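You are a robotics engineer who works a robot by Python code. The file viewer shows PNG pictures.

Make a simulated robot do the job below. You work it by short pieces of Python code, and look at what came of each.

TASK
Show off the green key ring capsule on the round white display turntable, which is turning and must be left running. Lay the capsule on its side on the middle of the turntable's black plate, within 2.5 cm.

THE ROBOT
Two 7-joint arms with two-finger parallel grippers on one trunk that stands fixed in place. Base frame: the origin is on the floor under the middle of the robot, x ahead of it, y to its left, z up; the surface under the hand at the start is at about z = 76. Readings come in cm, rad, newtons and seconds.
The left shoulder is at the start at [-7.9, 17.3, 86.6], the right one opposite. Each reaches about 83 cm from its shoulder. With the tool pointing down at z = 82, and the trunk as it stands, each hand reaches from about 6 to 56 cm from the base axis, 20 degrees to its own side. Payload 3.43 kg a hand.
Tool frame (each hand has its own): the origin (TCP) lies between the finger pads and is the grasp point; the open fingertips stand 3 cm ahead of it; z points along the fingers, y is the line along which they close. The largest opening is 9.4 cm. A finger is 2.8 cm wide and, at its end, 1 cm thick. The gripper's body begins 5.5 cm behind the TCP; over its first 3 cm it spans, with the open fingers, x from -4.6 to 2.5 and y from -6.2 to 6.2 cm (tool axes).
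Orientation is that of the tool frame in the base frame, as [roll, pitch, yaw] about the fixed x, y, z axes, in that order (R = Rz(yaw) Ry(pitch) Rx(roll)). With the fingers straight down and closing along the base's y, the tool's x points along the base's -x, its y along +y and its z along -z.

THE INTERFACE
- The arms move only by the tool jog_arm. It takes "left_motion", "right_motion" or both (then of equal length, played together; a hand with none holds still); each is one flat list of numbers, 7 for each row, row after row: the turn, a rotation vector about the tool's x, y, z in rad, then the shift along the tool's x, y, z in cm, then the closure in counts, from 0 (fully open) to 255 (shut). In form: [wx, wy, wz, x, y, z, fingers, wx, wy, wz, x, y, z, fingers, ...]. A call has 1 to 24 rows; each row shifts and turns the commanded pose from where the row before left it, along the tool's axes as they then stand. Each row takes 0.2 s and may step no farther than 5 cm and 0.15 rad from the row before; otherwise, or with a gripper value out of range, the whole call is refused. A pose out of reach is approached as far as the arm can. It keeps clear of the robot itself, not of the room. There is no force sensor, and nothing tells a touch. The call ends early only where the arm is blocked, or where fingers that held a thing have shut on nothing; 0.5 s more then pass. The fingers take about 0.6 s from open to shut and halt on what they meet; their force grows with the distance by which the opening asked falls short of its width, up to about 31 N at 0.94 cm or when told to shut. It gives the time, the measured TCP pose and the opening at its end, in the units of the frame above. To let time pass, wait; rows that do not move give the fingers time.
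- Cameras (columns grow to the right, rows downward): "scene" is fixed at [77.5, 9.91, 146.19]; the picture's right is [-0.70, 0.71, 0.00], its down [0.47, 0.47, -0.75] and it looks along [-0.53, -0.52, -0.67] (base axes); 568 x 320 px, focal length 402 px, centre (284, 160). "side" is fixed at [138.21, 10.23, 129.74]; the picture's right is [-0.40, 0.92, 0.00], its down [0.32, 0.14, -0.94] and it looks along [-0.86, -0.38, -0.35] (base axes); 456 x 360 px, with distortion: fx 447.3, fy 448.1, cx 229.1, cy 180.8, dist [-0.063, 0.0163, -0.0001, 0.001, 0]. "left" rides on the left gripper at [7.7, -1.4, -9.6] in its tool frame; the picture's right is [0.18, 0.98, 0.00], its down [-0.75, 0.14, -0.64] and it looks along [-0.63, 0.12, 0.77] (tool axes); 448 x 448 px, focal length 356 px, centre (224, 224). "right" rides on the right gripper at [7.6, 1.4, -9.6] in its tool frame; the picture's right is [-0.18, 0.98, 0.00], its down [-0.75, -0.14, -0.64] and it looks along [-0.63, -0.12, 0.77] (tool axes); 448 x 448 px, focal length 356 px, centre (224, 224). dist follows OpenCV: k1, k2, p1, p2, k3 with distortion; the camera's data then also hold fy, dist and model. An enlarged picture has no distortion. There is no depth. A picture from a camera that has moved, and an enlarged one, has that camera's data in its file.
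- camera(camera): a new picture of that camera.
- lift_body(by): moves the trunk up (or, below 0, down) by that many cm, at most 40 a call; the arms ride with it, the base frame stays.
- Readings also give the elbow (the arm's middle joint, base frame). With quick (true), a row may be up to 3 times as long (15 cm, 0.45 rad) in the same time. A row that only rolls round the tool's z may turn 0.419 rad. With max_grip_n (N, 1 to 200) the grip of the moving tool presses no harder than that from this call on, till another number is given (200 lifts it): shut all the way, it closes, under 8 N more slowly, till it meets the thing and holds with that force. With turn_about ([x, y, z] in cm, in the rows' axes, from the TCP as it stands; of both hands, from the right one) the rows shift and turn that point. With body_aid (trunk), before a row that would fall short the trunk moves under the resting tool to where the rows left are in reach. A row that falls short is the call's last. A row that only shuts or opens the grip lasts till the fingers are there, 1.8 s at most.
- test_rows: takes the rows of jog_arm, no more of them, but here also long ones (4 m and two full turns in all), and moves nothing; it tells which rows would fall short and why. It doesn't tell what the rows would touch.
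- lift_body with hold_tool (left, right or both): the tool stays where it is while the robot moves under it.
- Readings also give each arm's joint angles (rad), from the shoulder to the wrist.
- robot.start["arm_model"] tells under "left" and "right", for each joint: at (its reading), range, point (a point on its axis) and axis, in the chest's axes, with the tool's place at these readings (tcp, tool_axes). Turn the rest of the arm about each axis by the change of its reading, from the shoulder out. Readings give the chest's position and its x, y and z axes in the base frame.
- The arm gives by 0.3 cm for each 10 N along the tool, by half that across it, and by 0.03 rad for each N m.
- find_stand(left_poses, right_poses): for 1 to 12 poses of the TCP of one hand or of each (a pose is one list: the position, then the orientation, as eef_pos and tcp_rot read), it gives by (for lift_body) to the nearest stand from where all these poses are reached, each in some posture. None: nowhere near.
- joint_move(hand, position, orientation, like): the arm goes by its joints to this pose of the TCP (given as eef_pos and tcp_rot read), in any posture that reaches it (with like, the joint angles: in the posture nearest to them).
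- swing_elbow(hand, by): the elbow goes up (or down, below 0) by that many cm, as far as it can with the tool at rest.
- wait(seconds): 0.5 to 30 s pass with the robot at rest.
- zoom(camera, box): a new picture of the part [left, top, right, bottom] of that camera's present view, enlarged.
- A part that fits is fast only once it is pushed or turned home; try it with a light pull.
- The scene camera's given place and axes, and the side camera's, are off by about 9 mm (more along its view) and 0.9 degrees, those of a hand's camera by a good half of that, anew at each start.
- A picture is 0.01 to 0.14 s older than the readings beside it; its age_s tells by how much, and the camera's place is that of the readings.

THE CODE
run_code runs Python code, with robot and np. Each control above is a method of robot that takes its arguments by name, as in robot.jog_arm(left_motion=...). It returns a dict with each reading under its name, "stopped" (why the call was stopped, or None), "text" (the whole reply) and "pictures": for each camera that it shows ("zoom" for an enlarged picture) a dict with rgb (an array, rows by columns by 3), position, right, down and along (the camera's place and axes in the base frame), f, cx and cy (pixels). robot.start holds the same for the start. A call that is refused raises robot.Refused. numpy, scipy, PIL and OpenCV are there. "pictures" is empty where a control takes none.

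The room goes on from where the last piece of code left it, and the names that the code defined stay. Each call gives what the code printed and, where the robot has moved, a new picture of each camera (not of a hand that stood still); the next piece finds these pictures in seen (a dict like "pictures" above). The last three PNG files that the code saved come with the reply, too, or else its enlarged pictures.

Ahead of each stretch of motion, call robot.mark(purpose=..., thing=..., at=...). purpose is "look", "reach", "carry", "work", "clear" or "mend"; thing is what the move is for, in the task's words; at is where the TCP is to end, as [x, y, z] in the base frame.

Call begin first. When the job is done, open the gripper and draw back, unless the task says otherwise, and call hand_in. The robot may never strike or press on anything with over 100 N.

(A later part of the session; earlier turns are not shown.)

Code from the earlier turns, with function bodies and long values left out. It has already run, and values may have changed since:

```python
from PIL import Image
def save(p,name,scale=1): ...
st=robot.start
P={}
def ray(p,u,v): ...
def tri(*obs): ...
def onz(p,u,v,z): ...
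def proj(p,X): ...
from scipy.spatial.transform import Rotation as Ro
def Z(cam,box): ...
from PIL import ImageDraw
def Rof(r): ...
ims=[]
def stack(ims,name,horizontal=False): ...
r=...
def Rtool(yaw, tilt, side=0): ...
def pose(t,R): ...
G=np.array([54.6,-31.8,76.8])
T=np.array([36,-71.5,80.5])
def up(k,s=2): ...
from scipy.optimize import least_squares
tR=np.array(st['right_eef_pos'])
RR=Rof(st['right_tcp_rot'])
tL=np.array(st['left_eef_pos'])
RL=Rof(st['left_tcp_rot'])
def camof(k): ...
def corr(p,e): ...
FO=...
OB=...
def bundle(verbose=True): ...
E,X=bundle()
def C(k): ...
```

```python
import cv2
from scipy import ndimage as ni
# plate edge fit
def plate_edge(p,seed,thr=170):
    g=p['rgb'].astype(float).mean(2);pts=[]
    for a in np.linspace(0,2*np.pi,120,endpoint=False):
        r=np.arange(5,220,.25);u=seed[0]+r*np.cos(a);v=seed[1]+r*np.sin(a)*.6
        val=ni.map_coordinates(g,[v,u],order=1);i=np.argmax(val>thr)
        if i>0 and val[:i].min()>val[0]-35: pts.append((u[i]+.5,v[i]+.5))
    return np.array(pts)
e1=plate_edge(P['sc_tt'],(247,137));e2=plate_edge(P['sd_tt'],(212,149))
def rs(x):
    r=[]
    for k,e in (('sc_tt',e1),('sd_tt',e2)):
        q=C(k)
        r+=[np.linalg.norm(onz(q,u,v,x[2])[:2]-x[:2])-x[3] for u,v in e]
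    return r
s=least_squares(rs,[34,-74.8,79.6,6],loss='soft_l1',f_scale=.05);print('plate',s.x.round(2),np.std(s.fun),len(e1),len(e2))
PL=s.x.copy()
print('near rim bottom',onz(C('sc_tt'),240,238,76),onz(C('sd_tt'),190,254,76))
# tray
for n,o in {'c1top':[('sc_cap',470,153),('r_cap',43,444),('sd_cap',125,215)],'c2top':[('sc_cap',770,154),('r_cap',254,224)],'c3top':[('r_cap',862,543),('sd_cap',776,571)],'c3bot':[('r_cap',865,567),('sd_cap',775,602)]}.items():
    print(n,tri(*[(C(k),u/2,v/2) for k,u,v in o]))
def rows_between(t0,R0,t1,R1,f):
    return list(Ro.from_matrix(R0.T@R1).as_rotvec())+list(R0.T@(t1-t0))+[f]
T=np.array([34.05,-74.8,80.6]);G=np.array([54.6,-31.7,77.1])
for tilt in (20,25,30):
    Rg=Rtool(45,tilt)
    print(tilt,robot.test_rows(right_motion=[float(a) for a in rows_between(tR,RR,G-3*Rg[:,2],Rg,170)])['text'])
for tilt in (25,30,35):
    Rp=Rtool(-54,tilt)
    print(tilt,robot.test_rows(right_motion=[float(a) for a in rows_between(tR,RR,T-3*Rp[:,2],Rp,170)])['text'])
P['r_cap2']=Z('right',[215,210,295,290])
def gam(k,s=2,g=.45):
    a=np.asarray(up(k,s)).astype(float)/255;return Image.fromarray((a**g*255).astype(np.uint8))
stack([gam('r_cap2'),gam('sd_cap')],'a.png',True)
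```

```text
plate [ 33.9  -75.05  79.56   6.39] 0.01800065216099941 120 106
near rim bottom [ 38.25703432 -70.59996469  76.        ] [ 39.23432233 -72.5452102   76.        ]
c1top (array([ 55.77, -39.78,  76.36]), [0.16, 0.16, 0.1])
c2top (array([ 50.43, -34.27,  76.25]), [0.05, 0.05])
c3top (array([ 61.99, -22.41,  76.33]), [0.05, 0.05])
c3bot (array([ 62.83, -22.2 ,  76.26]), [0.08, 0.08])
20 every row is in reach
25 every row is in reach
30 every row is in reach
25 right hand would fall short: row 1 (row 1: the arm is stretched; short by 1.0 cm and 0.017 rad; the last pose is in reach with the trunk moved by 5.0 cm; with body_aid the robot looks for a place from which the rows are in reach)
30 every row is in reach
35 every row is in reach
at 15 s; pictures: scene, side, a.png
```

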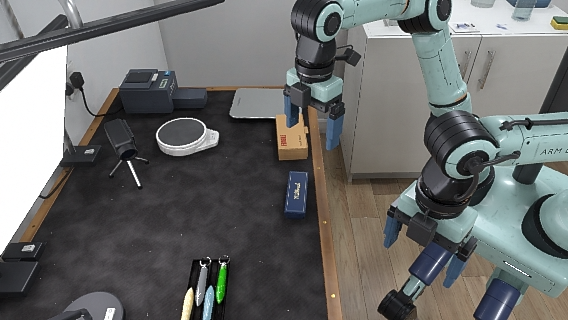

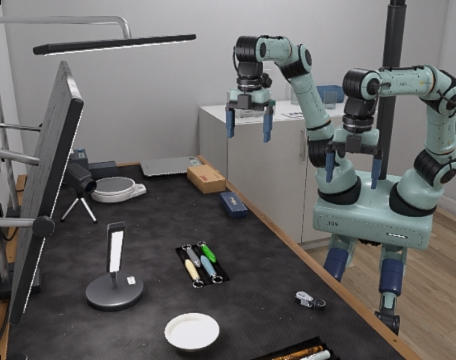

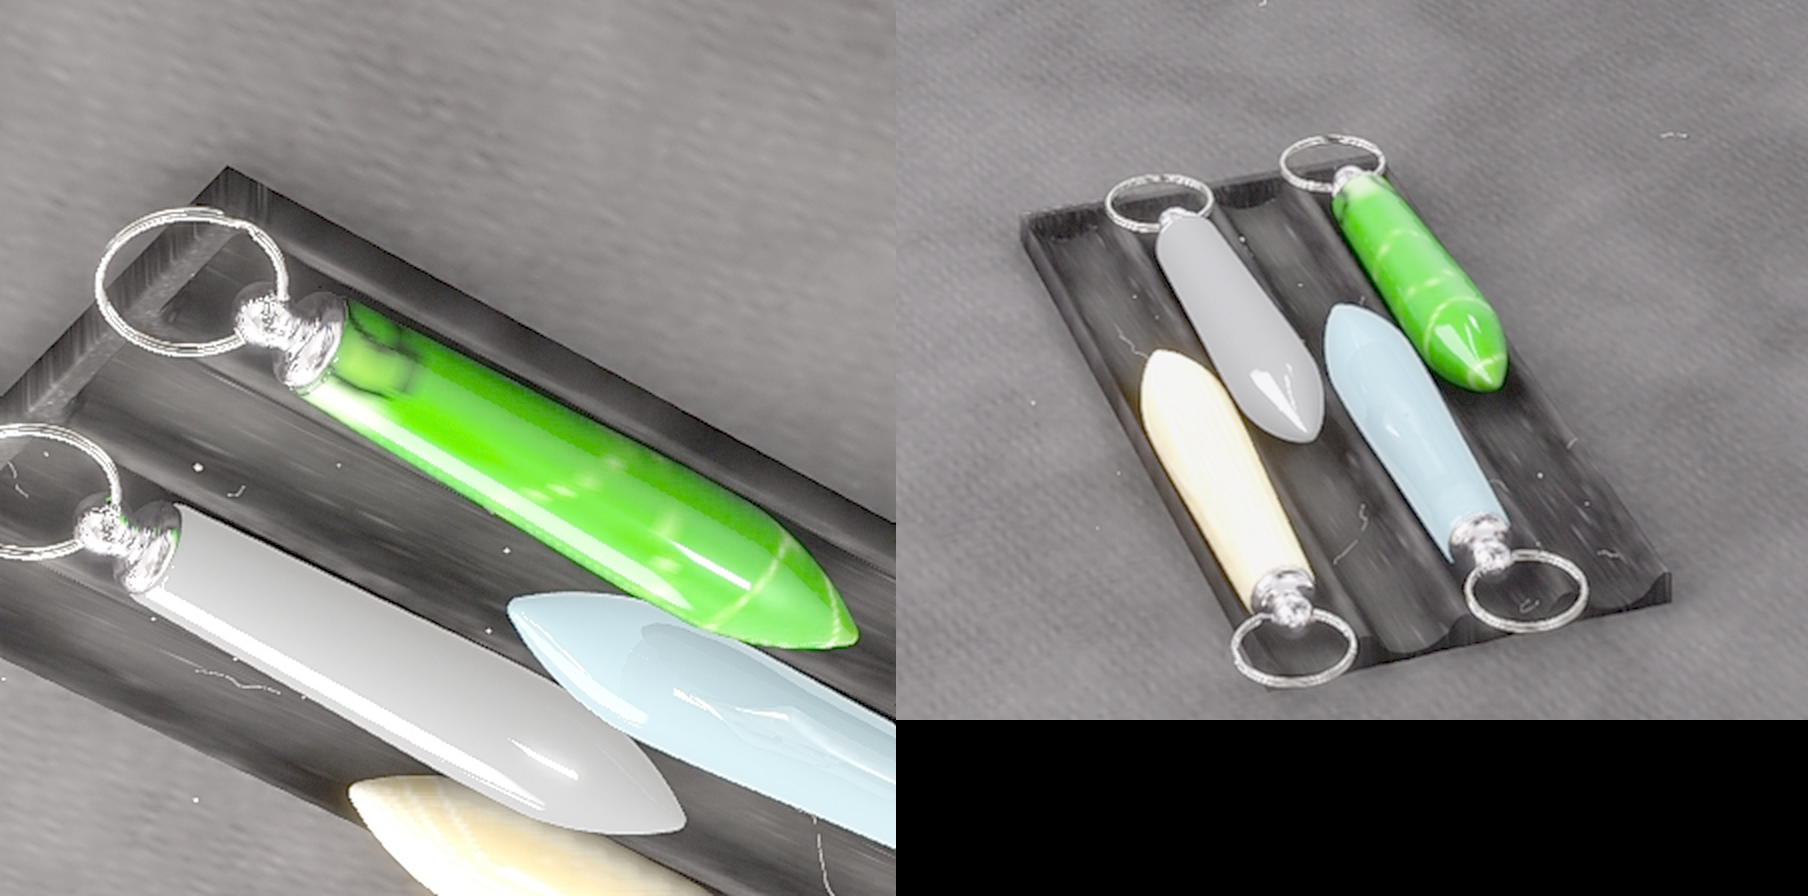

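```python
P['sc_full']=seen['scene']
print('lens',tri((C('sc_tt'),22,234),(C('sd_tt'),76,164)))
print('foot',onz(C('sc_tt'),103,270,76),onz(C('sc_full'),140,187,76))
print('lamp base',onz(C('sc_full'),96,318,77.5))
# light bar: end in the side picture against the plane of the bar in the scene picture
o,d1=ray(C('sc_full'),0,54);_,d2=ray(C('sc_full'),215,2);n=np.cross(d1,d2)
for uv in ((45,50),(292,30)):
    o2,d=ray(C('sd_wide'),*uv);print('bar',(o2+d*((o-o2)@n)/(d@n)).round(1))
def mark_angle():
    r=robot.zoom(camera='scene',box=[140,100,240,175]);p=r['pictures']['zoom'];a=p['rgb'].astype(int)
    m=(a[...,0]-a[...,1]>60)&(a[...,0]-a[...,2]>60);v,u=np.nonzero(m)
    if len(u)==0: return r.get('time_s'),None,p
    x=onz(corr(p,E[0]),u.mean()+.5,v.mean()+.5,PL[2])
    return r.get('time_s'),np.degrees(np.arctan2(x[1]-PL[1],x[0]-PL[0])).round(1),p
for i in range(4): print(mark_angle()[:2])
print(robot.zoom(camera='scene',box=[140,100,240,175])['text'])
a_=X['g_tip']-X['g_knob'];a_[2]=0;a_/=np.linalg.norm(a_);yawg=np.degrees(np.arctan2(a_[1],a_[0]));print(yawg)
TILT=30
corner=np.array([1.37,0,3.0])
Rg=Rtool(yawg,TILT);cg=X['g_tip']-5.8*a_;cg[2]=76.58;tg=cg-Rg@corner
YP=-52;ap=np.array([np.cos(np.radians(YP)),np.sin(np.radians(YP)),0])
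Rp=Rtool(YP,TILT);cp=PL[:3]-0.8*ap+[0,0,.45];tp=cp-Rp@corner
print(tg,tp)
def chain(ps,f):
    out=[]
    for (t0,R0),(t1,R1) in zip(ps[:-1],ps[1:]): out+=rows_between(t0,R0,t1,R1,f)
    return [float(a) for a in out]
for up_ in (2,3,4):
    ps=[(tR,RR),(tg-6*Rg[:,2],Rg),(tg,Rg),(tg+[0,0,4],Rg),(np.array([40,-50,90.]),Rtool(0,TILT)),(tp+[0,0,up_]-.5*ap,Rp),(tp,Rp),(tp-8*Rp[:,2],Rp)]
    print(up_,robot.test_rows(right_motion=chain(ps,170))['text'])
```

```text
lens (array([ 52.3 , -67.53,  86.48]), [0.02, 0.02])
foot [ 46.03754201 -74.17893646  76.        ] [ 52.19488464 -67.48627344  76.        ]
lamp base [ 76.00389349 -41.16379341  77.5       ]
bar [ 81.3 -49.8 124.3]
bar [ 40.4 -41.5 124.9]
(None, np.float64(144.3))
(None, np.float64(147.5))
(None, np.float64(150.8))
(None, np.float64(154.0))
4.27 times; it has an f, cx and cy of its own
44.95811770115206
[ 54.26828295 -31.98824905  79.86307621] [ 33.21494858 -74.17181246  83.2920411 ]
2 every row is in reach
3 every row is in reach
4 every row is in reach
at 18 s; pictures: scene, side, 052_zoom.png, 053_zoom.png, 054_zoom.png
```

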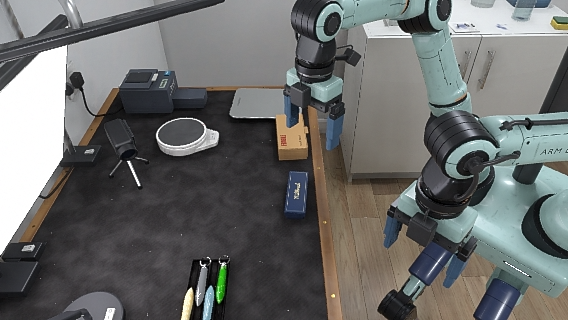

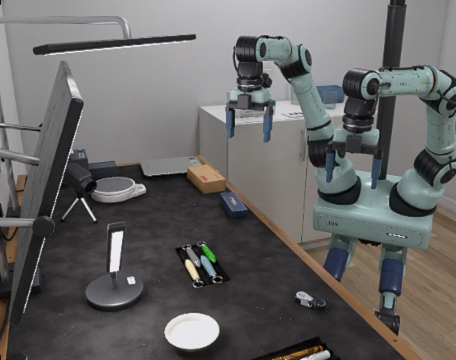

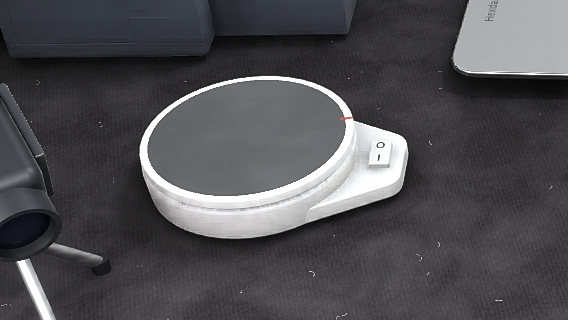

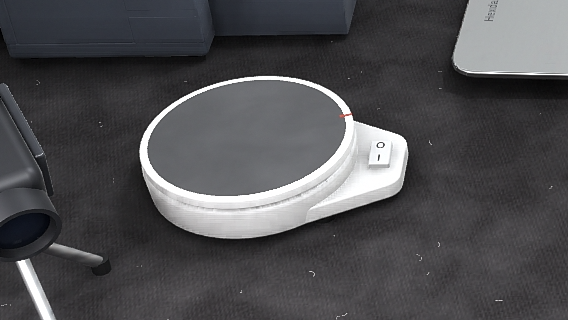

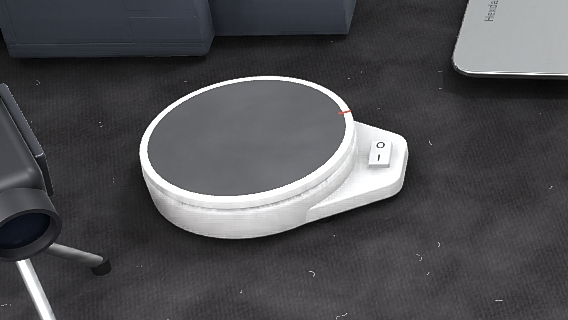

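```python
def ease(n): 
    u=np.arange(n+1)/n;return .5-.5*np.cos(np.pi*u)
def bez(pts,u):
    pts=[np.array(p,float) for p in pts]
    while len(pts)>1: pts=[a*(1-u)+b*u for a,b in zip(pts[:-1],pts[1:])]
    return pts[0]
def mkrows(ps,fs):
    out=[rows_between(t0,R0,t1,R1,f) for (t0,R0),(t1,R1),f in zip(ps[:-1],ps[1:],fs)]
    a=np.array(out);print('rows',len(a),'max step',np.linalg.norm(a[:,3:6],axis=1).max().round(2),np.linalg.norm(a[:,:3],axis=1).max().round(3))
    return [float(x) for x in a.ravel()]
pre=tg-3.5*Rg[:,2]
us=ease(13)
ps=[(bez([tR,tR+[8,0,-6],pre-7*Rg[:,2],pre],u),Rtool(yawg*u,TILT*u)) for u in us];ps[0]=(tR,RR)
rows=mkrows(ps,[round(177*min(1,u*1.3)) for u in us[1:]])
tt=robot.test_rows(right_motion=rows)['text'];print(tt)
if 'every row' in tt:
    robot.mark(purpose='reach',thing='green key ring capsule',at=[float(a) for a in tg.round(1)])
    r=robot.jog_arm(right_motion=rows);print(r['text']);print(pose(pre,Rg))
```

```text
rows 13 max step 4.08 0.114
every row is in reach
time_s: 23.0
left_eef_pos: [36.27, -2.46, 95.44]
left_tcp_rot: [-3.141, 0.0, 3.14]
left_finger_gap: 9.41
left_joint angles: [-0.717, 0.513, -0.026, 1.101, -0.386, 1.59, 0.663]
left_elbow: [12.03, 14.69, 112.19]
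right_eef_pos: [53.19, -33.08, 82.99]
right_tcp_rot: [-3.136, 0.525, -2.355]
right_finger_gap: 2.94
right_joint angles: [0.389, 0.668, 0.319, 0.775, -0.038, 1.187, -1.11]
right_elbow: [16.74, -32.36, 101.21]
right joints allow a turn about the tool's z of: [4.363, -2.094]
trunk travel left (down, up): [-14.1, 19.4]
chest position: [-10.88, -0.12, 87.16]
chest axes: [[0.9793, 0.0, -0.2024], [0.0, 1.0, -0.0001], [0.2024, 0.0001, 0.9793]]
[53.029941866373704, -33.22478104385093, 82.89416512459886, 3.1415926535897927, 0.5235987755982987, -2.356925474205546]
at 23 s; pictures: scene, right, side
```

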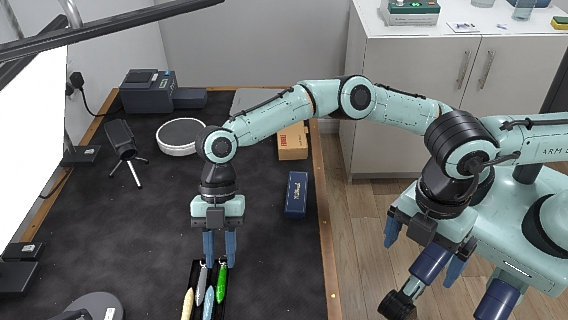

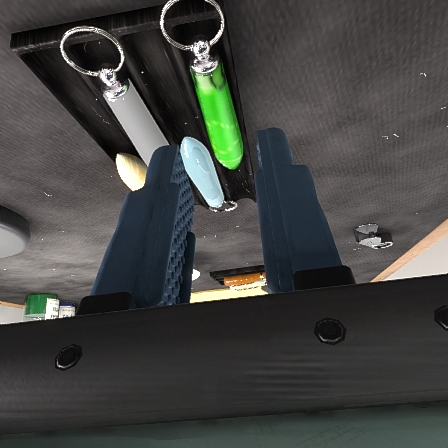

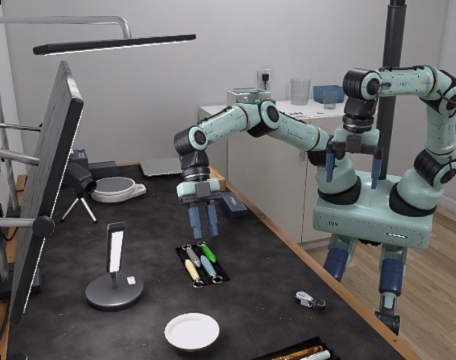

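```python
t1=np.array(r['right_eef_pos']);R1=Rof(r['right_tcp_rot']);g1=r['right_finger_gap']
P['r_pre']=Z('right',[50,0,290,240]);P['sc_pre']=Z('scene',[160,245,275,310]);P['sd_pre']=Z('side',[165,222,241,282])
print({a:b for a,b in P['r_pre'].items() if a!='rgb'}, t1+R1@(RR.T@(P['r_cap']['position']-tR)))
def overlay(k,pts,s=2,g=.7):
    im=gam(k,s,g);d=ImageDraw.Draw(im)
    for x in pts:
        u=proj(C(k),x)*s;d.ellipse([u[0]-3,u[1]-3,u[0]+3,u[1]+3],outline='red')
    return im
pts=[X[n] for n in ('g_tip','g_knob','g_ring','gr_ring','gr_knob','b_tip')]+[t1+R1@np.array([sx*1.37,sy*(g1/2+.08),3]) for sx in(-1,1) for sy in(-1,1)]
overlay('r_pre',pts).save('a.png');overlay('sc_pre',pts).save('b.png');overlay('sd_pre',pts).save('c.png')
```

```text
{'position': array([ 44.02, -40.12,  87.51]), 'right': array([-0.5812,  0.8089,  0.0883]), 'down': array([0.3319, 0.1367, 0.9334]), 'along': array([ 0.7429,  0.5718, -0.348 ]), 'f': 665.3, 'cx': 324.8, 'cy': 418.1, 'age_s': 0.046} [ 44.1278487  -40.01909313  87.49494177]
at 25 s; pictures: a.png, b.png, c.png
```

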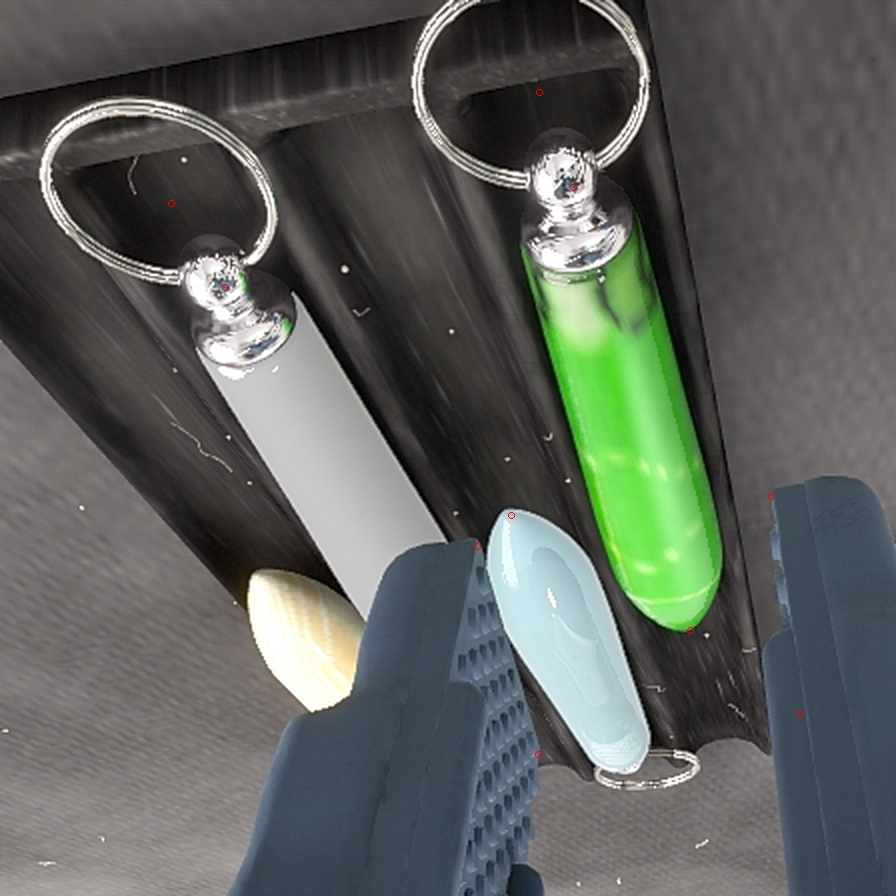

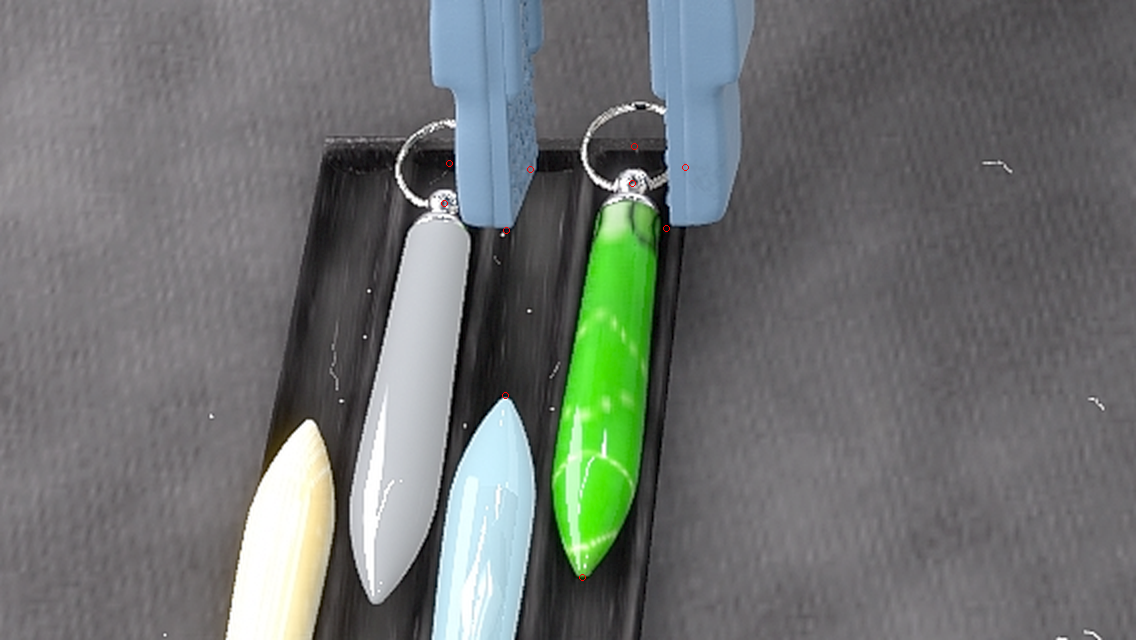

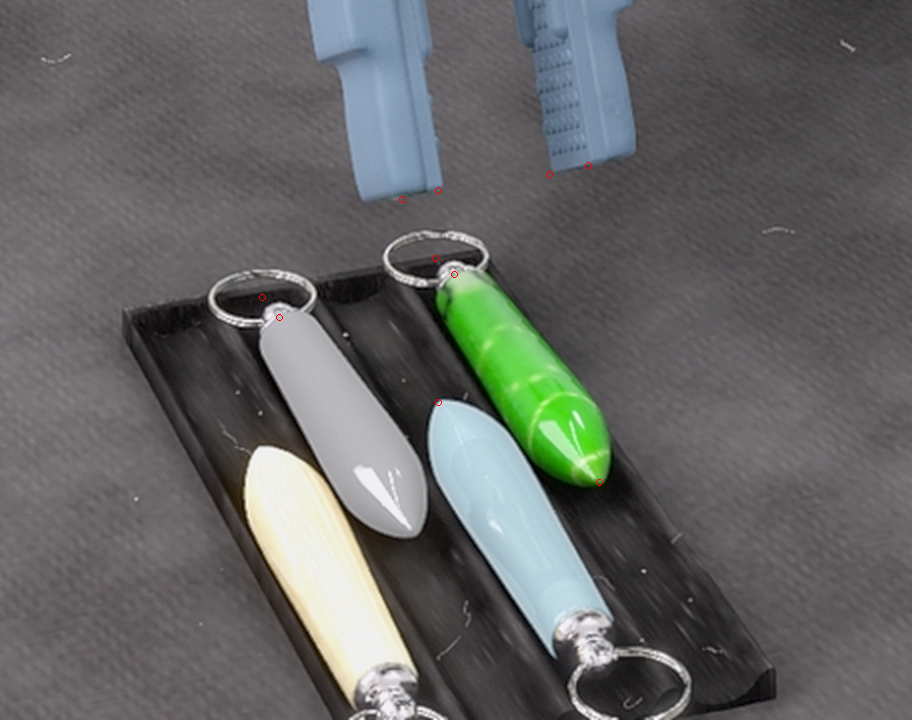

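```python
def Bof(p):
    B=np.stack([p['right'],p['down'],p['along']],1);U,_,V=np.linalg.svd(B);return U@V
p0=st['pictures']['right'];Bt=RR.T@Bof(p0);ct=RR.T@(p0['position']-tR)
def hand_from(p):
    R=Bof(p)@Bt.T;return p['position']-R@ct,R
t1,R1=hand_from(P['r_pre']);print(np.round(pose(t1,R1),3))
h=g1/2
FO+=[('r_pre',481,538,t1,R1,1,-h),('r_pre',774,487,t1,R1,1,h),('sc_pre',513,227,t1,R1,-1,-h),('sc_pre',537,167,t1,R1,1,-h),('sc_pre',671,226,t1,R1,-1,h),
('sd_pre',442,189,t1,R1,-1,-h),('sd_pre',553,172,t1,R1,1,h),('sd_pre',592,164,t1,R1,-1,h)]
OB['g_knob'].append(('r_pre',563,179));OB['gr_knob'].append(('r_pre',213,279));OB['b_tip'].append(('r_pre',506,511))
OB['gr_ring'].append(('r_pre',160,193))
OB['d1']=[('r_pre',345,269),('sc_pre',503,235),('sd_pre',346,334),('r_cap2',198,467)]
OB['d2']=[('r_pre',451,331),('sc_pre',529,311),('sd_pre',403,381),('r_cap2',339,465)]
OB['d3']=[('r_pre',455,513),('sc_pre',465,426),('r_cap2',507,551)]
OB['d4']=[('r_pre',568,481),('sc_pre',552,409)]
OB['d5']=[('r_pre',82,508),('sc_pre',211,416),('sd_pre',136,499)]
OB['c3top']=[('r_pre',770,755),('sd_pre',776,668),('r_cap',862,567)]
E,X=bundle()
a_=X['g_tip']-X['g_knob'];a_[2]=0;a_/=np.linalg.norm(a_);l_=np.array([a_[1],-a_[0],0])
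for n in ('g_knob','g_ring','b_tip','gr_tip','gr_knob','d1','d2','d3','d4','d5','c3top'):
    d=X[n]-X['g_tip'];print(n,'s %.2f lat %.2f z %.2f'%(-d@a_,d@l_,X[n][2]))
d=t1+R1@corner-X['g_tip'];print('corner',-d@a_,d@l_,(t1+R1@corner)[2])
```

```text
[ 53.064 -33.182  82.985  -3.14    0.524  -2.358]
rot deg [[ 1.24 -0.23  0.69]
 [-0.39  0.09 -0.45]
 [-0.03 -0.02 -0.01]] shift [[-0.7  -0.06  0.2 ]
 [-0.03 -0.53 -0.72]
 [-0.    0.04  0.13]] [1.36 3.05 0.08]
A [ 34.09 -33.89  78.62] [0.05 0.05 0.09]
B [ 31.71 -30.92  78.62] [0.04 0.05 0.09]
C [ 24.1  -42.01  78.58] [0.18 0.13 0.16]
D [ 21.71 -38.96  78.61] [0.19 0.13 0.17]
s1 [ 28.93 -26.85  75.92] [0.05 0.05 0.09]
s2 [ 15.86 -39.9   75.94] [0.23 0.15 0.19]
s0 [ 42.02 -13.84  75.91] [0.05 0.05 0.09]
L1 [ 33.36 -39.04  75.95] [0.05 0.06 0.09]
L2 [ 29.38 -48.53  75.87] [0.17 0.14 0.16]
parcel [ 20.88 -49.6   79.78] [0.2  0.16 0.18]
sw [ 27.54 -69.38  78.21] [0.21 0.21 0.18]
g_tip [ 58.63 -27.77  76.96] [0.05 0.05 0.07]
g_ring [ 51.61 -34.87  76.67] [0.05 0.05 0.07]
g_knob [ 52.26 -34.1   76.8 ] [0.05 0.04 0.07]
gr_ring [ 54.55 -37.33  76.66] [0.05 0.04 0.07]
gr_knob [ 55.28 -36.55  76.75] [0.05 0.04 0.07]
gr_tip [ 61.7  -30.16  76.94] [0.05 0.05 0.07]
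b_tip [ 57.21 -31.92  76.96] [0.05 0.04 0.07]
d1 [ 54.78 -35.3   76.43] [0.04 0.04 0.06]
d2 [ 55.41 -33.67  76.07] [0.04 0.04 0.06]
d3 [ 58.06 -32.14  76.49] [0.06 0.06 0.08]
d4 [ 56.65 -31.24  76.59] [0.05 0.05 0.07]
d5 [ 61.29 -36.42  75.91] [0.05 0.05 0.07]
c3top [ 62.53 -22.49  76.57] [0.06 0.06 0.06]
rms 1.7839586968861172
big ('d3', 'r_cap2') [-3.7 23.1]
big ('c3top', 'sd_pre') [-1.9  0. ]
g_knob s 8.98 lat -0.00 z 76.80
g_ring s 9.98 lat 0.09 z 76.67
b_tip s 3.93 lat 1.95 z 76.96
gr_tip s -0.49 lat 3.86 z 76.94
gr_knob s 8.56 lat 3.87 z 76.75
d1 s 8.04 lat 2.62 z 76.43
d2 s 6.45 lat 1.92 z 76.07
d3 s 3.48 lat 2.70 z 76.49
d4 s 3.85 lat 1.07 z 76.59
d5 s 4.21 lat 8.01 z 75.91
c3top s -6.49 lat -0.99 z 76.57
corner 7.445670961947459 -0.07917070790862467 79.70193533638057
at 25 s; pictures: none, as the robot has not moved
```

```python
del OB['d3'];E,X=bundle(False)
cg=X['g_tip']-5.75*a_;cg[2]=76.57;tg=cg-Rg@corner;print(tg)
def line(t0,R0,t1_,R1_,us):
    w=Ro.from_matrix(R0.T@R1_).as_rotvec()
    return [(t0+(t1_-t0)*u,R0@Ro.from_rotvec(w*u).as_matrix()) for u in us]
rows=mkrows(line(t1,R1,tg,Rg,[0,.2,.5,.75,.92,1]),[177]*5)
robot.mark(purpose='reach',thing='green key ring capsule',at=[float(a) for a in tg.round(1)])
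r=robot.jog_arm(right_motion=rows);print(r['stopped'],r['right_eef_pos'],r['right_tcp_rot'],r['right_finger_gap'])
P['r_g']=Z('right',[110,40,330,260]);P['sc_g']=Z('scene',[160,245,275,310]);P['sd_g']=Z('side',[165,222,241,282])
t2,R2=hand_from(P['r_g']);print(np.round(pose(t2,R2),3))
d=t2+R2@corner-X['g_tip'];print('corner',-d@a_,d@l_,(t2+R2@corner)[2])
gam('r_g',2,.7).save('a.png');gam('sc_g',2,.7).save('b.png');gam('sd_g',2,.7).save('c.png')
```

```text
[ 54.31674079 -32.04345275  79.85307621]
rows 5 max step 1.07 0.001
None [54.12, -31.97, 79.89] [-3.138, 0.525, -2.357] 2.94
[ 54.092 -32.221  79.822  -3.14    0.524  -2.358]
corner 6.033201794773182 -0.02876126920743582 76.53906553868497
at 27 s; pictures: scene, right, side, a.png, b.png, c.png
```

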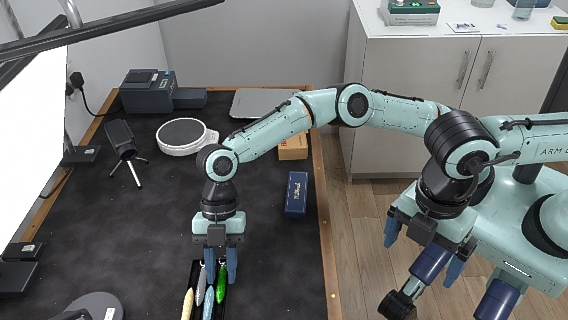

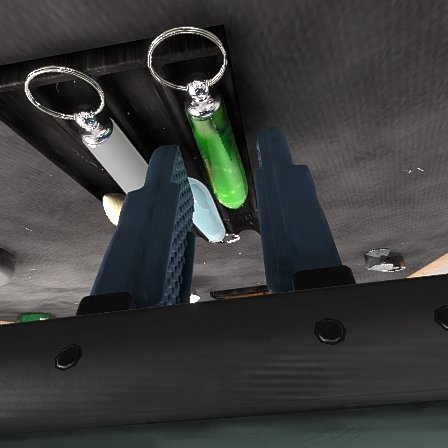

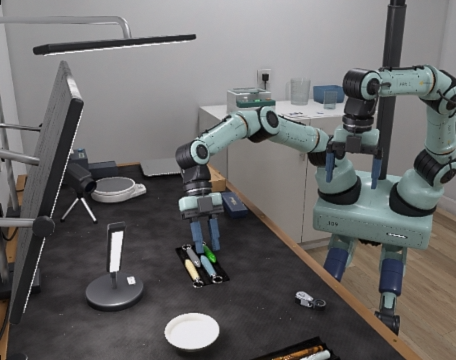

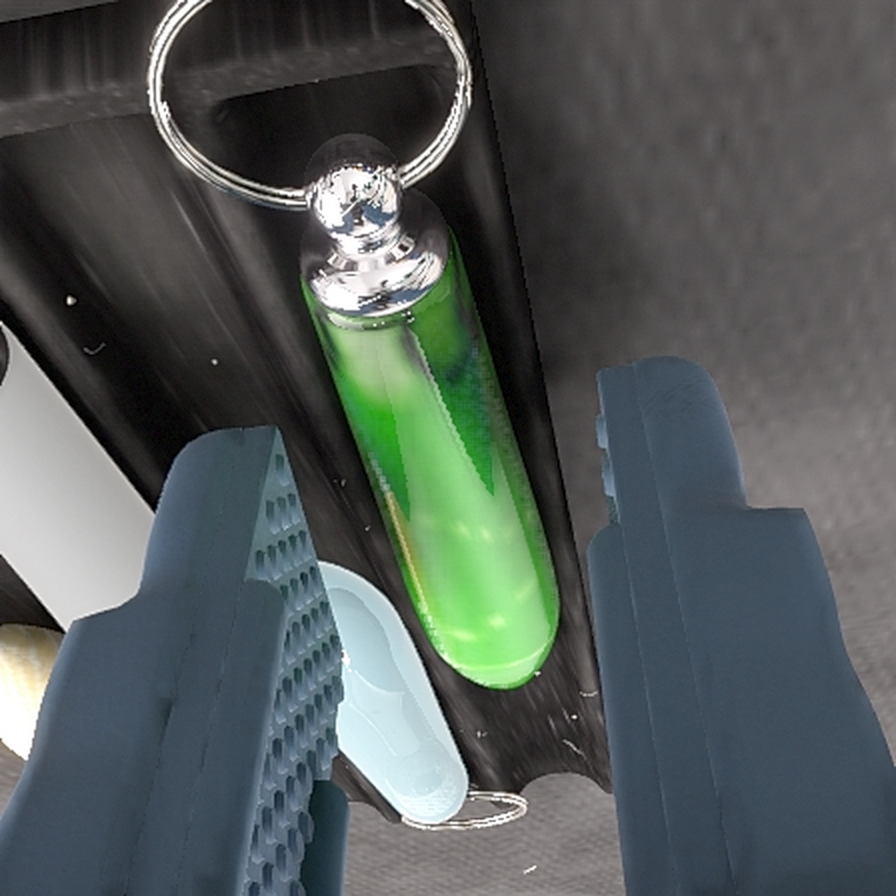

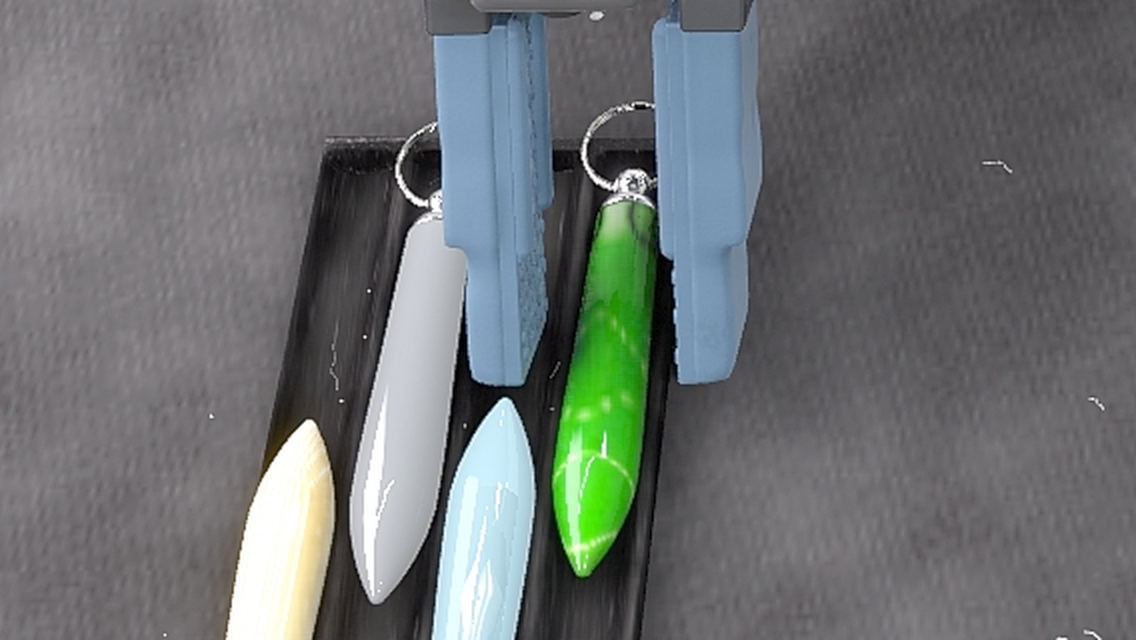

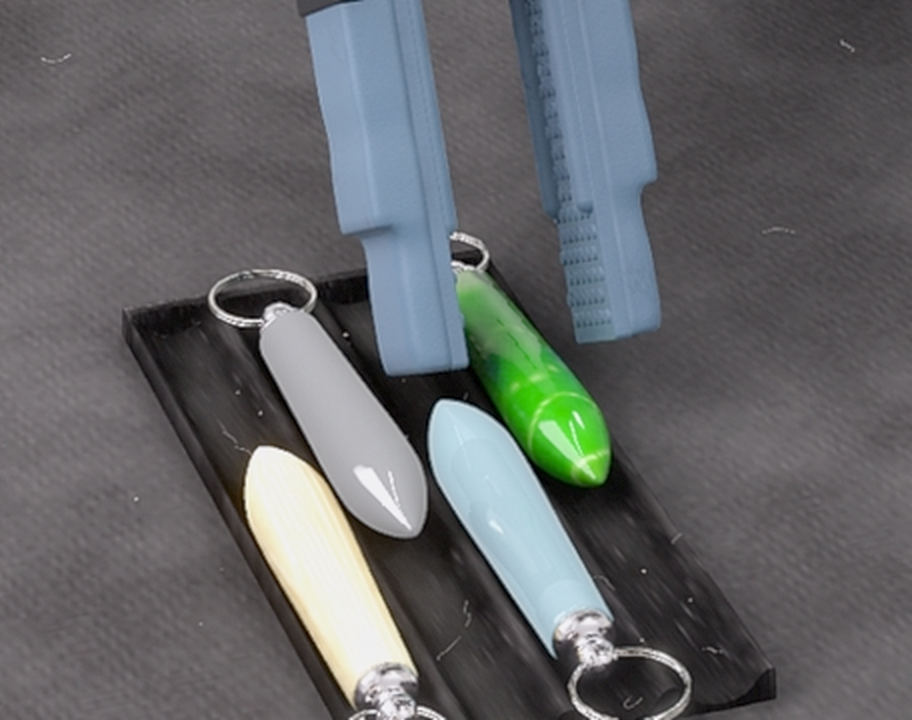

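```python
rows=[0,0,0]+[float(x) for x in R2.T@(0.4*a_)]+[186]+[0,0,0,0,0,0,255]
r=robot.jog_arm(right_motion=rows,max_grip_n=15);print(r['stopped'],r['right_eef_pos'],r['right_tcp_rot'],r['right_finger_gap'])
P['r_h']=Z('right',[110,20,330,240]);P['sc_h']=Z('scene',[160,245,275,310]);P['sd_h']=Z('side',[165,222,241,282])
t3,R3=hand_from(P['r_h']);print(np.round(pose(t3,R3),3))
d=t3+R3@corner-X['g_tip'];print('corner',-d@a_,d@l_,(t3+R3@corner)[2])
gam('r_h',2,.7).save('a.png');gam('sc_h',2,.7).save('b.png');gam('sd_h',2,.7).save('c.png')
```

```text
None [54.57, -31.82, 79.89] [3.139, 0.521, -2.36] 1.38
[ 54.429 -31.982  79.928   3.132   0.52   -2.364]
corner 5.638361895830167 0.009871396338928154 76.64431143674585
at 31 s; pictures: scene, right, side, a.png, b.png, c.png
```

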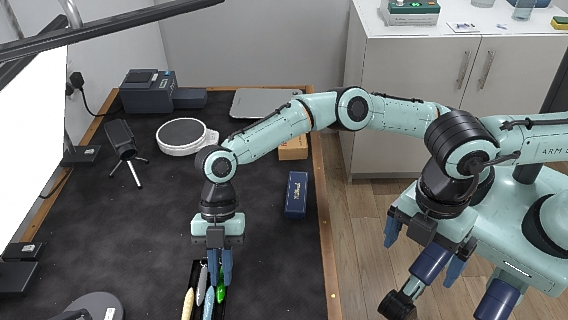

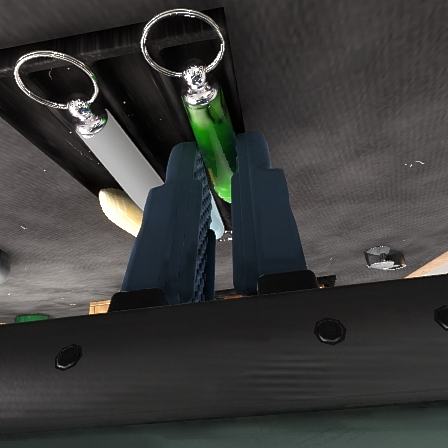

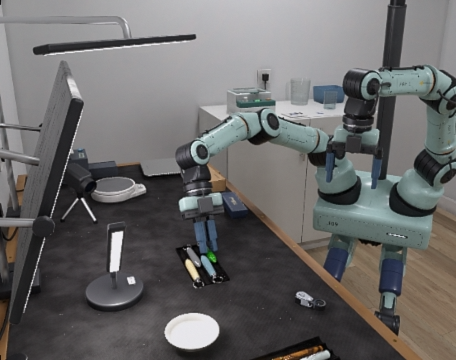

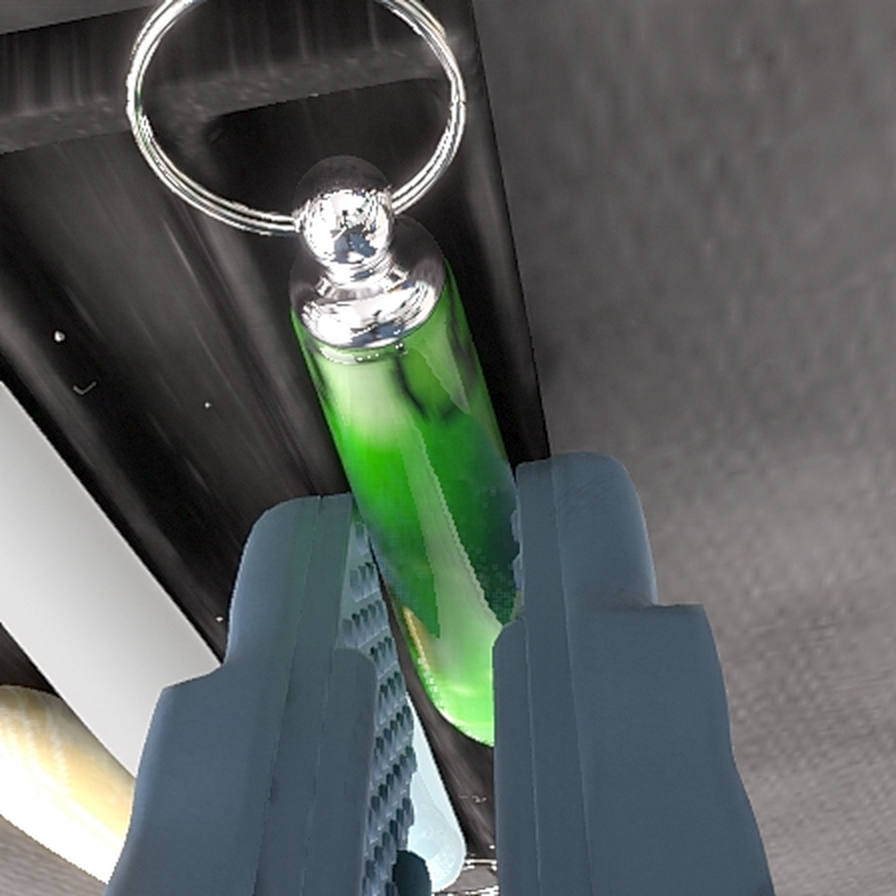

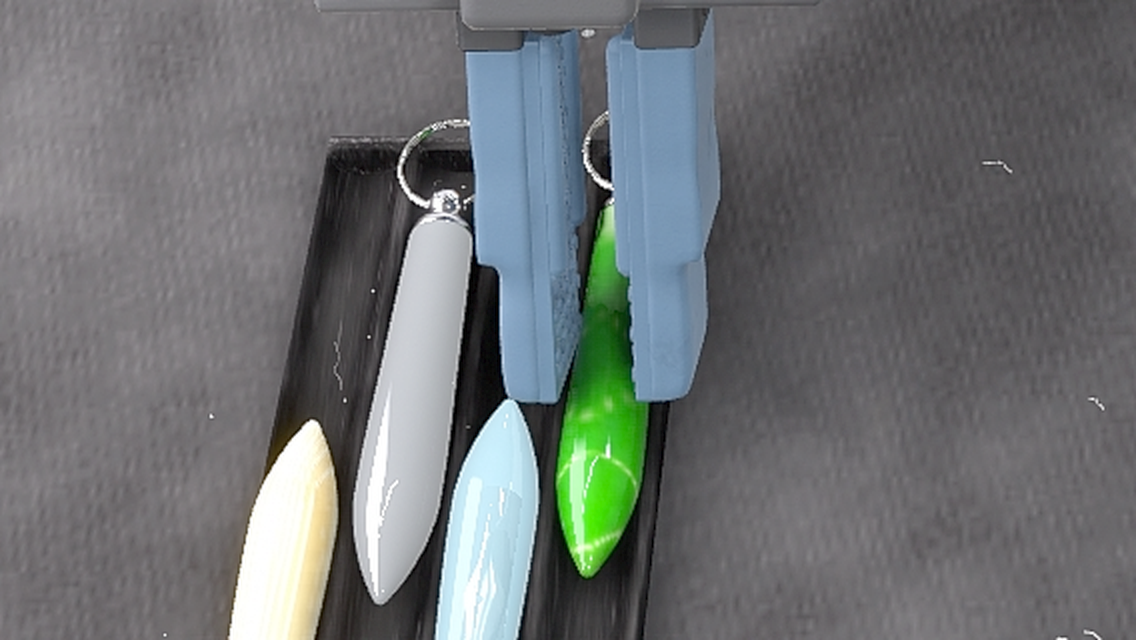

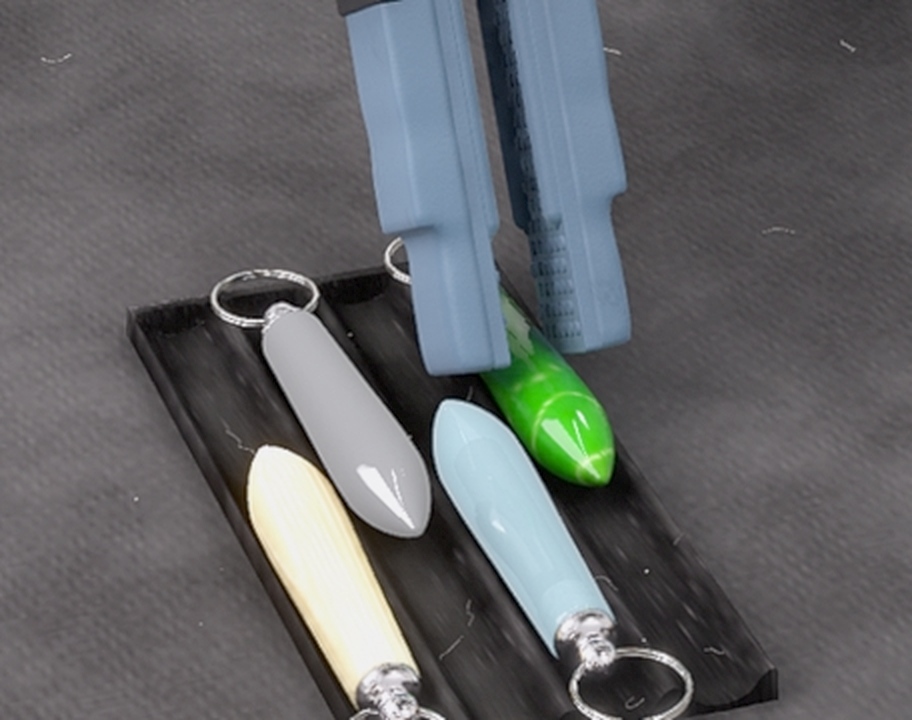

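```python
robot.mark(purpose='carry',thing='green key ring capsule',at=[float(a) for a in tp.round(1)])
rows=mkrows(line(t3,Rg,t3+[0,0,3.0]-0.4*a_,Rg,[0,.1,.35,.7,1]),[255]*4)
r=robot.jog_arm(right_motion=rows);print(r['stopped'],r['right_eef_pos'],r['right_tcp_rot'],r['right_finger_gap'])
P['sc_l']=Z('scene',[160,245,275,310]);P['sd_l']=Z('side',[165,215,241,275]);P['r_l']=Z('right',[110,20,330,240])
t4,R4=hand_from(P['r_l']);print(np.round(pose(t4,R4),3))
gam('r_l',2,.7).save('a.png');gam('sc_l',2,.7).save('b.png');gam('sd_l',2,.7).save('c.png')
```

```text
rows 4 max step 1.06 0.0
None [54.28, -32.04, 82.78] [3.135, 0.519, -2.359] 1.37
[ 54.239 -32.171  82.811   3.133   0.519  -2.362]
at 33 s; pictures: scene, right, side, a.png, b.png, c.png
```

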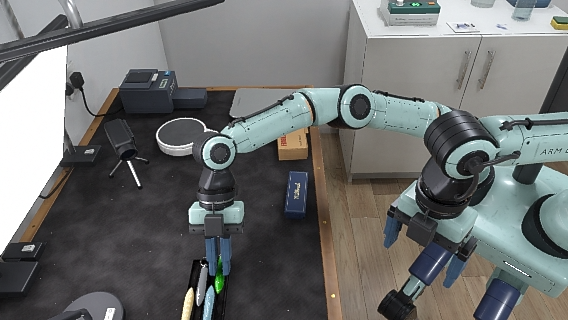

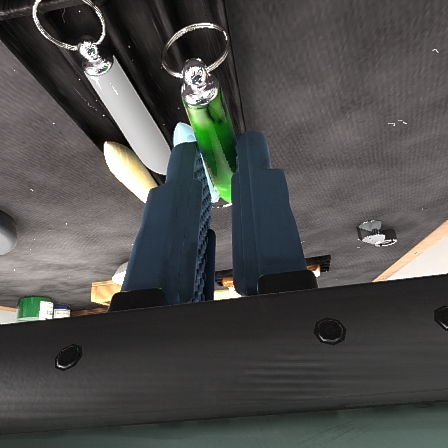

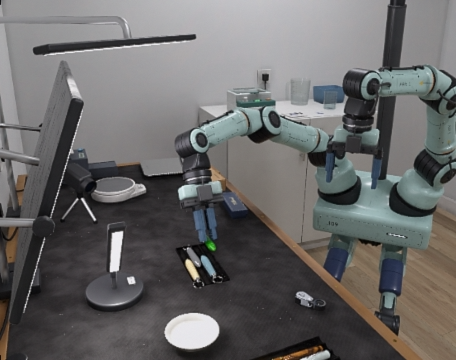

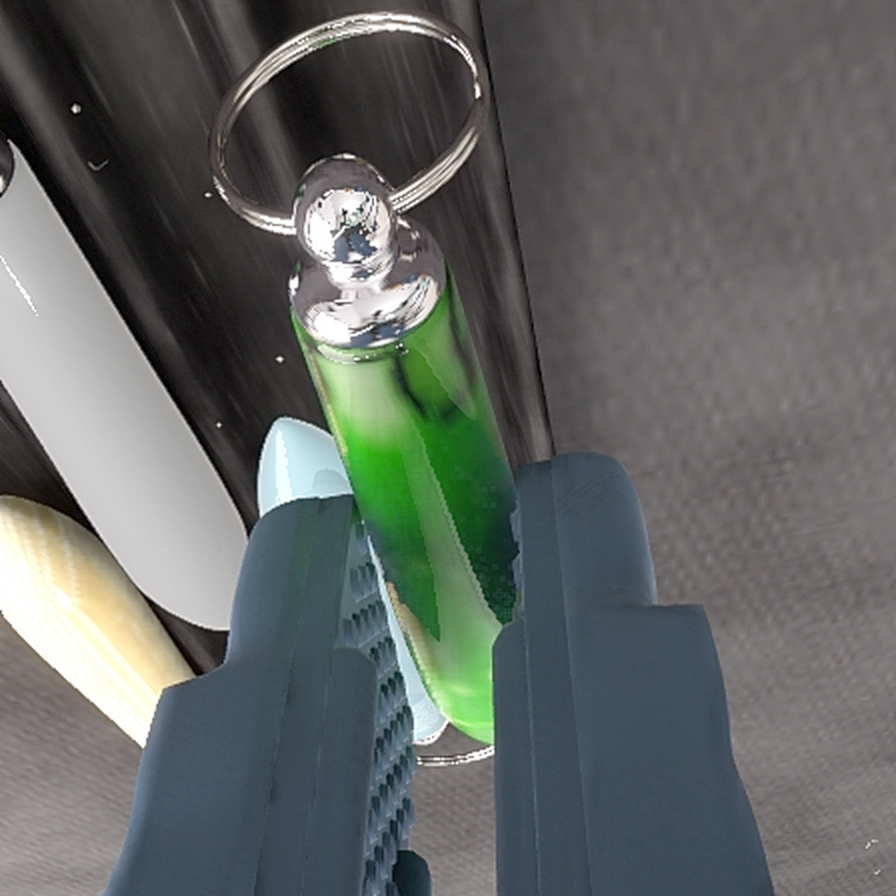

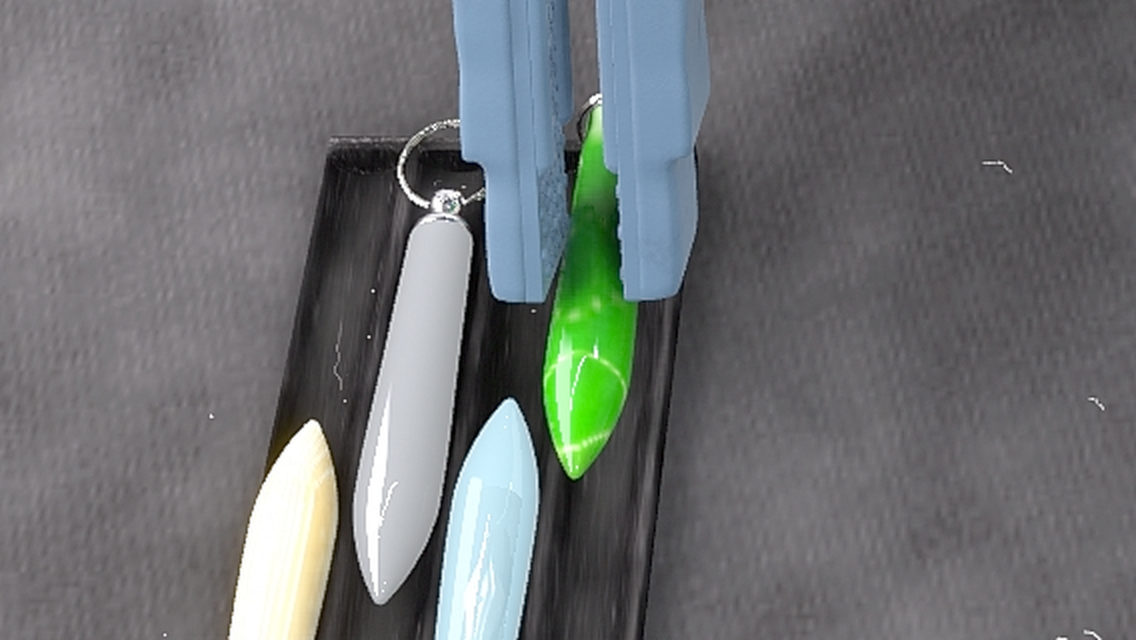

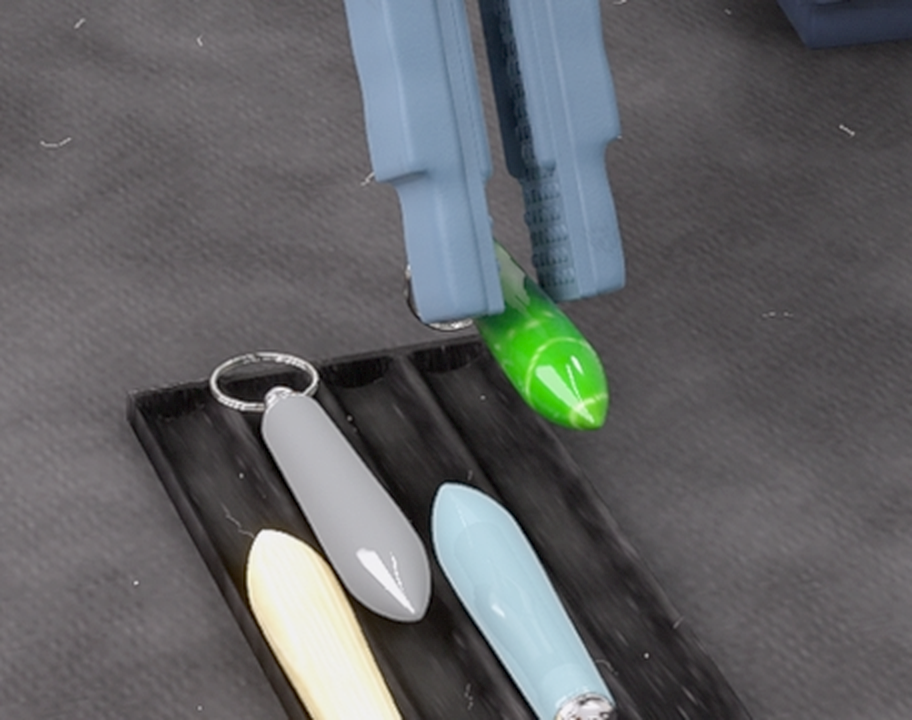

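```python
s=least_squares(rs,[34,-74.8,79.6,6],loss='soft_l1',f_scale=.05);PL=s.x.copy();print(PL.round(2))
Rp=Rtool(YP,31);cp=PL[:3]-0.75*ap+[0,0,.55];tp=cp-Rp@corner
prep=tp-2.4*ap+[0,0,2.6]
us=ease(20)
ps=[(bez([t4,t4+[-4,-6,6.5],prep-12*ap+[3,2,4],prep],u),Rtool(yawg+(YP-yawg)*u,30+u)) for u in us]
print(np.array([p[0] for p in ps]).round(1)[::2])
rows=mkrows(ps,[255]*20)
tt=robot.test_rows(right_motion=rows+chain([(prep,Rp),(tp,Rp)],255))['text'];print(tt)
if 'every row' in tt:
    robot.mark(purpose='carry',thing='green key ring capsule',at=[float(a) for a in tp.round(1)])
    r=robot.jog_arm(right_motion=rows);print(r['text']);print(np.round(pose(prep,Rp),3))
    P['sc_p']=Z('scene',[135,95,245,160]);P['sd_p']=Z('side',[78,150,154,210]);P['r_p']=robot.camera(camera='right')['pictures']['right']
    t5,R5=hand_from(P['r_p']);print(np.round(pose(t5,R5),3))
    circ=[PL[:3]+PL[3]*np.array([np.cos(a),np.sin(a),0]) for a in np.linspace(0,2*np.pi,24,endpoint=False)]+[PL[:3]]
    circ+=[t5+R5@np.array([sx*1.36,sy*(r['right_finger_gap']/2+.08),3.05]) for sx in(-1,1) for sy in(-1,1)]
    overlay('r_p',circ,2,1).save('a.png');overlay('sc_p',circ,2,1).save('b.png');overlay('sd_p',circ,2,1).save('c.png')
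```

```text
[ 33.87 -75.05  79.52   6.38]
[[ 54.2 -32.2  82.8]
 [ 53.9 -32.6  83.3]
 [ 52.6 -34.3  84.5]
 [ 49.8 -37.8  86.1]
 [ 45.2 -43.2  87.5]
 [ 39.8 -50.2  88.3]
 [ 35.  -57.5  88.4]
 [ 32.1 -64.   87.8]
 [ 31.2 -68.7  87. ]
 [ 31.4 -71.4  86.2]
 [ 31.7 -72.3  85.9]]
rows 20 max step 4.54 0.132
every row is in reach
time_s: 39.0
left_eef_pos: [36.27, -2.47, 95.44]
left_tcp_rot: [-3.141, 0.0, 3.14]
left_finger_gap: 9.41
left_joint angles: [-0.717, 0.513, -0.026, 1.101, -0.386, 1.588, 0.663]
left_elbow: [12.03, 14.69, 112.19]
right_eef_pos: [31.84, -72.24, 86.01]
right_tcp_rot: [-3.14, 0.54, 2.241]
right_finger_gap: 1.37
right_joint angles: [0.787, 0.494, -0.202, 0.82, 0.11, 0.895, -0.098]
right_elbow: [8.39, -39.41, 104.16]
right joints allow a turn about the tool's z of: [3.316, -3.142]
trunk travel left (down, up): [-14.1, 19.4]
chest position: [-10.88, -0.13, 87.16]
chest axes: [[0.9793, 0.0, -0.2024], [0.0, 1.0, 0.0001], [0.2024, -0.0001, 0.9793]]
[ 31.704 -72.271  85.942  -3.142   0.541   2.234]
[ 31.76  -72.2    85.848  -3.141   0.54    2.241]
at 39 s; pictures: scene, right, side, a.png, b.png, c.png
```

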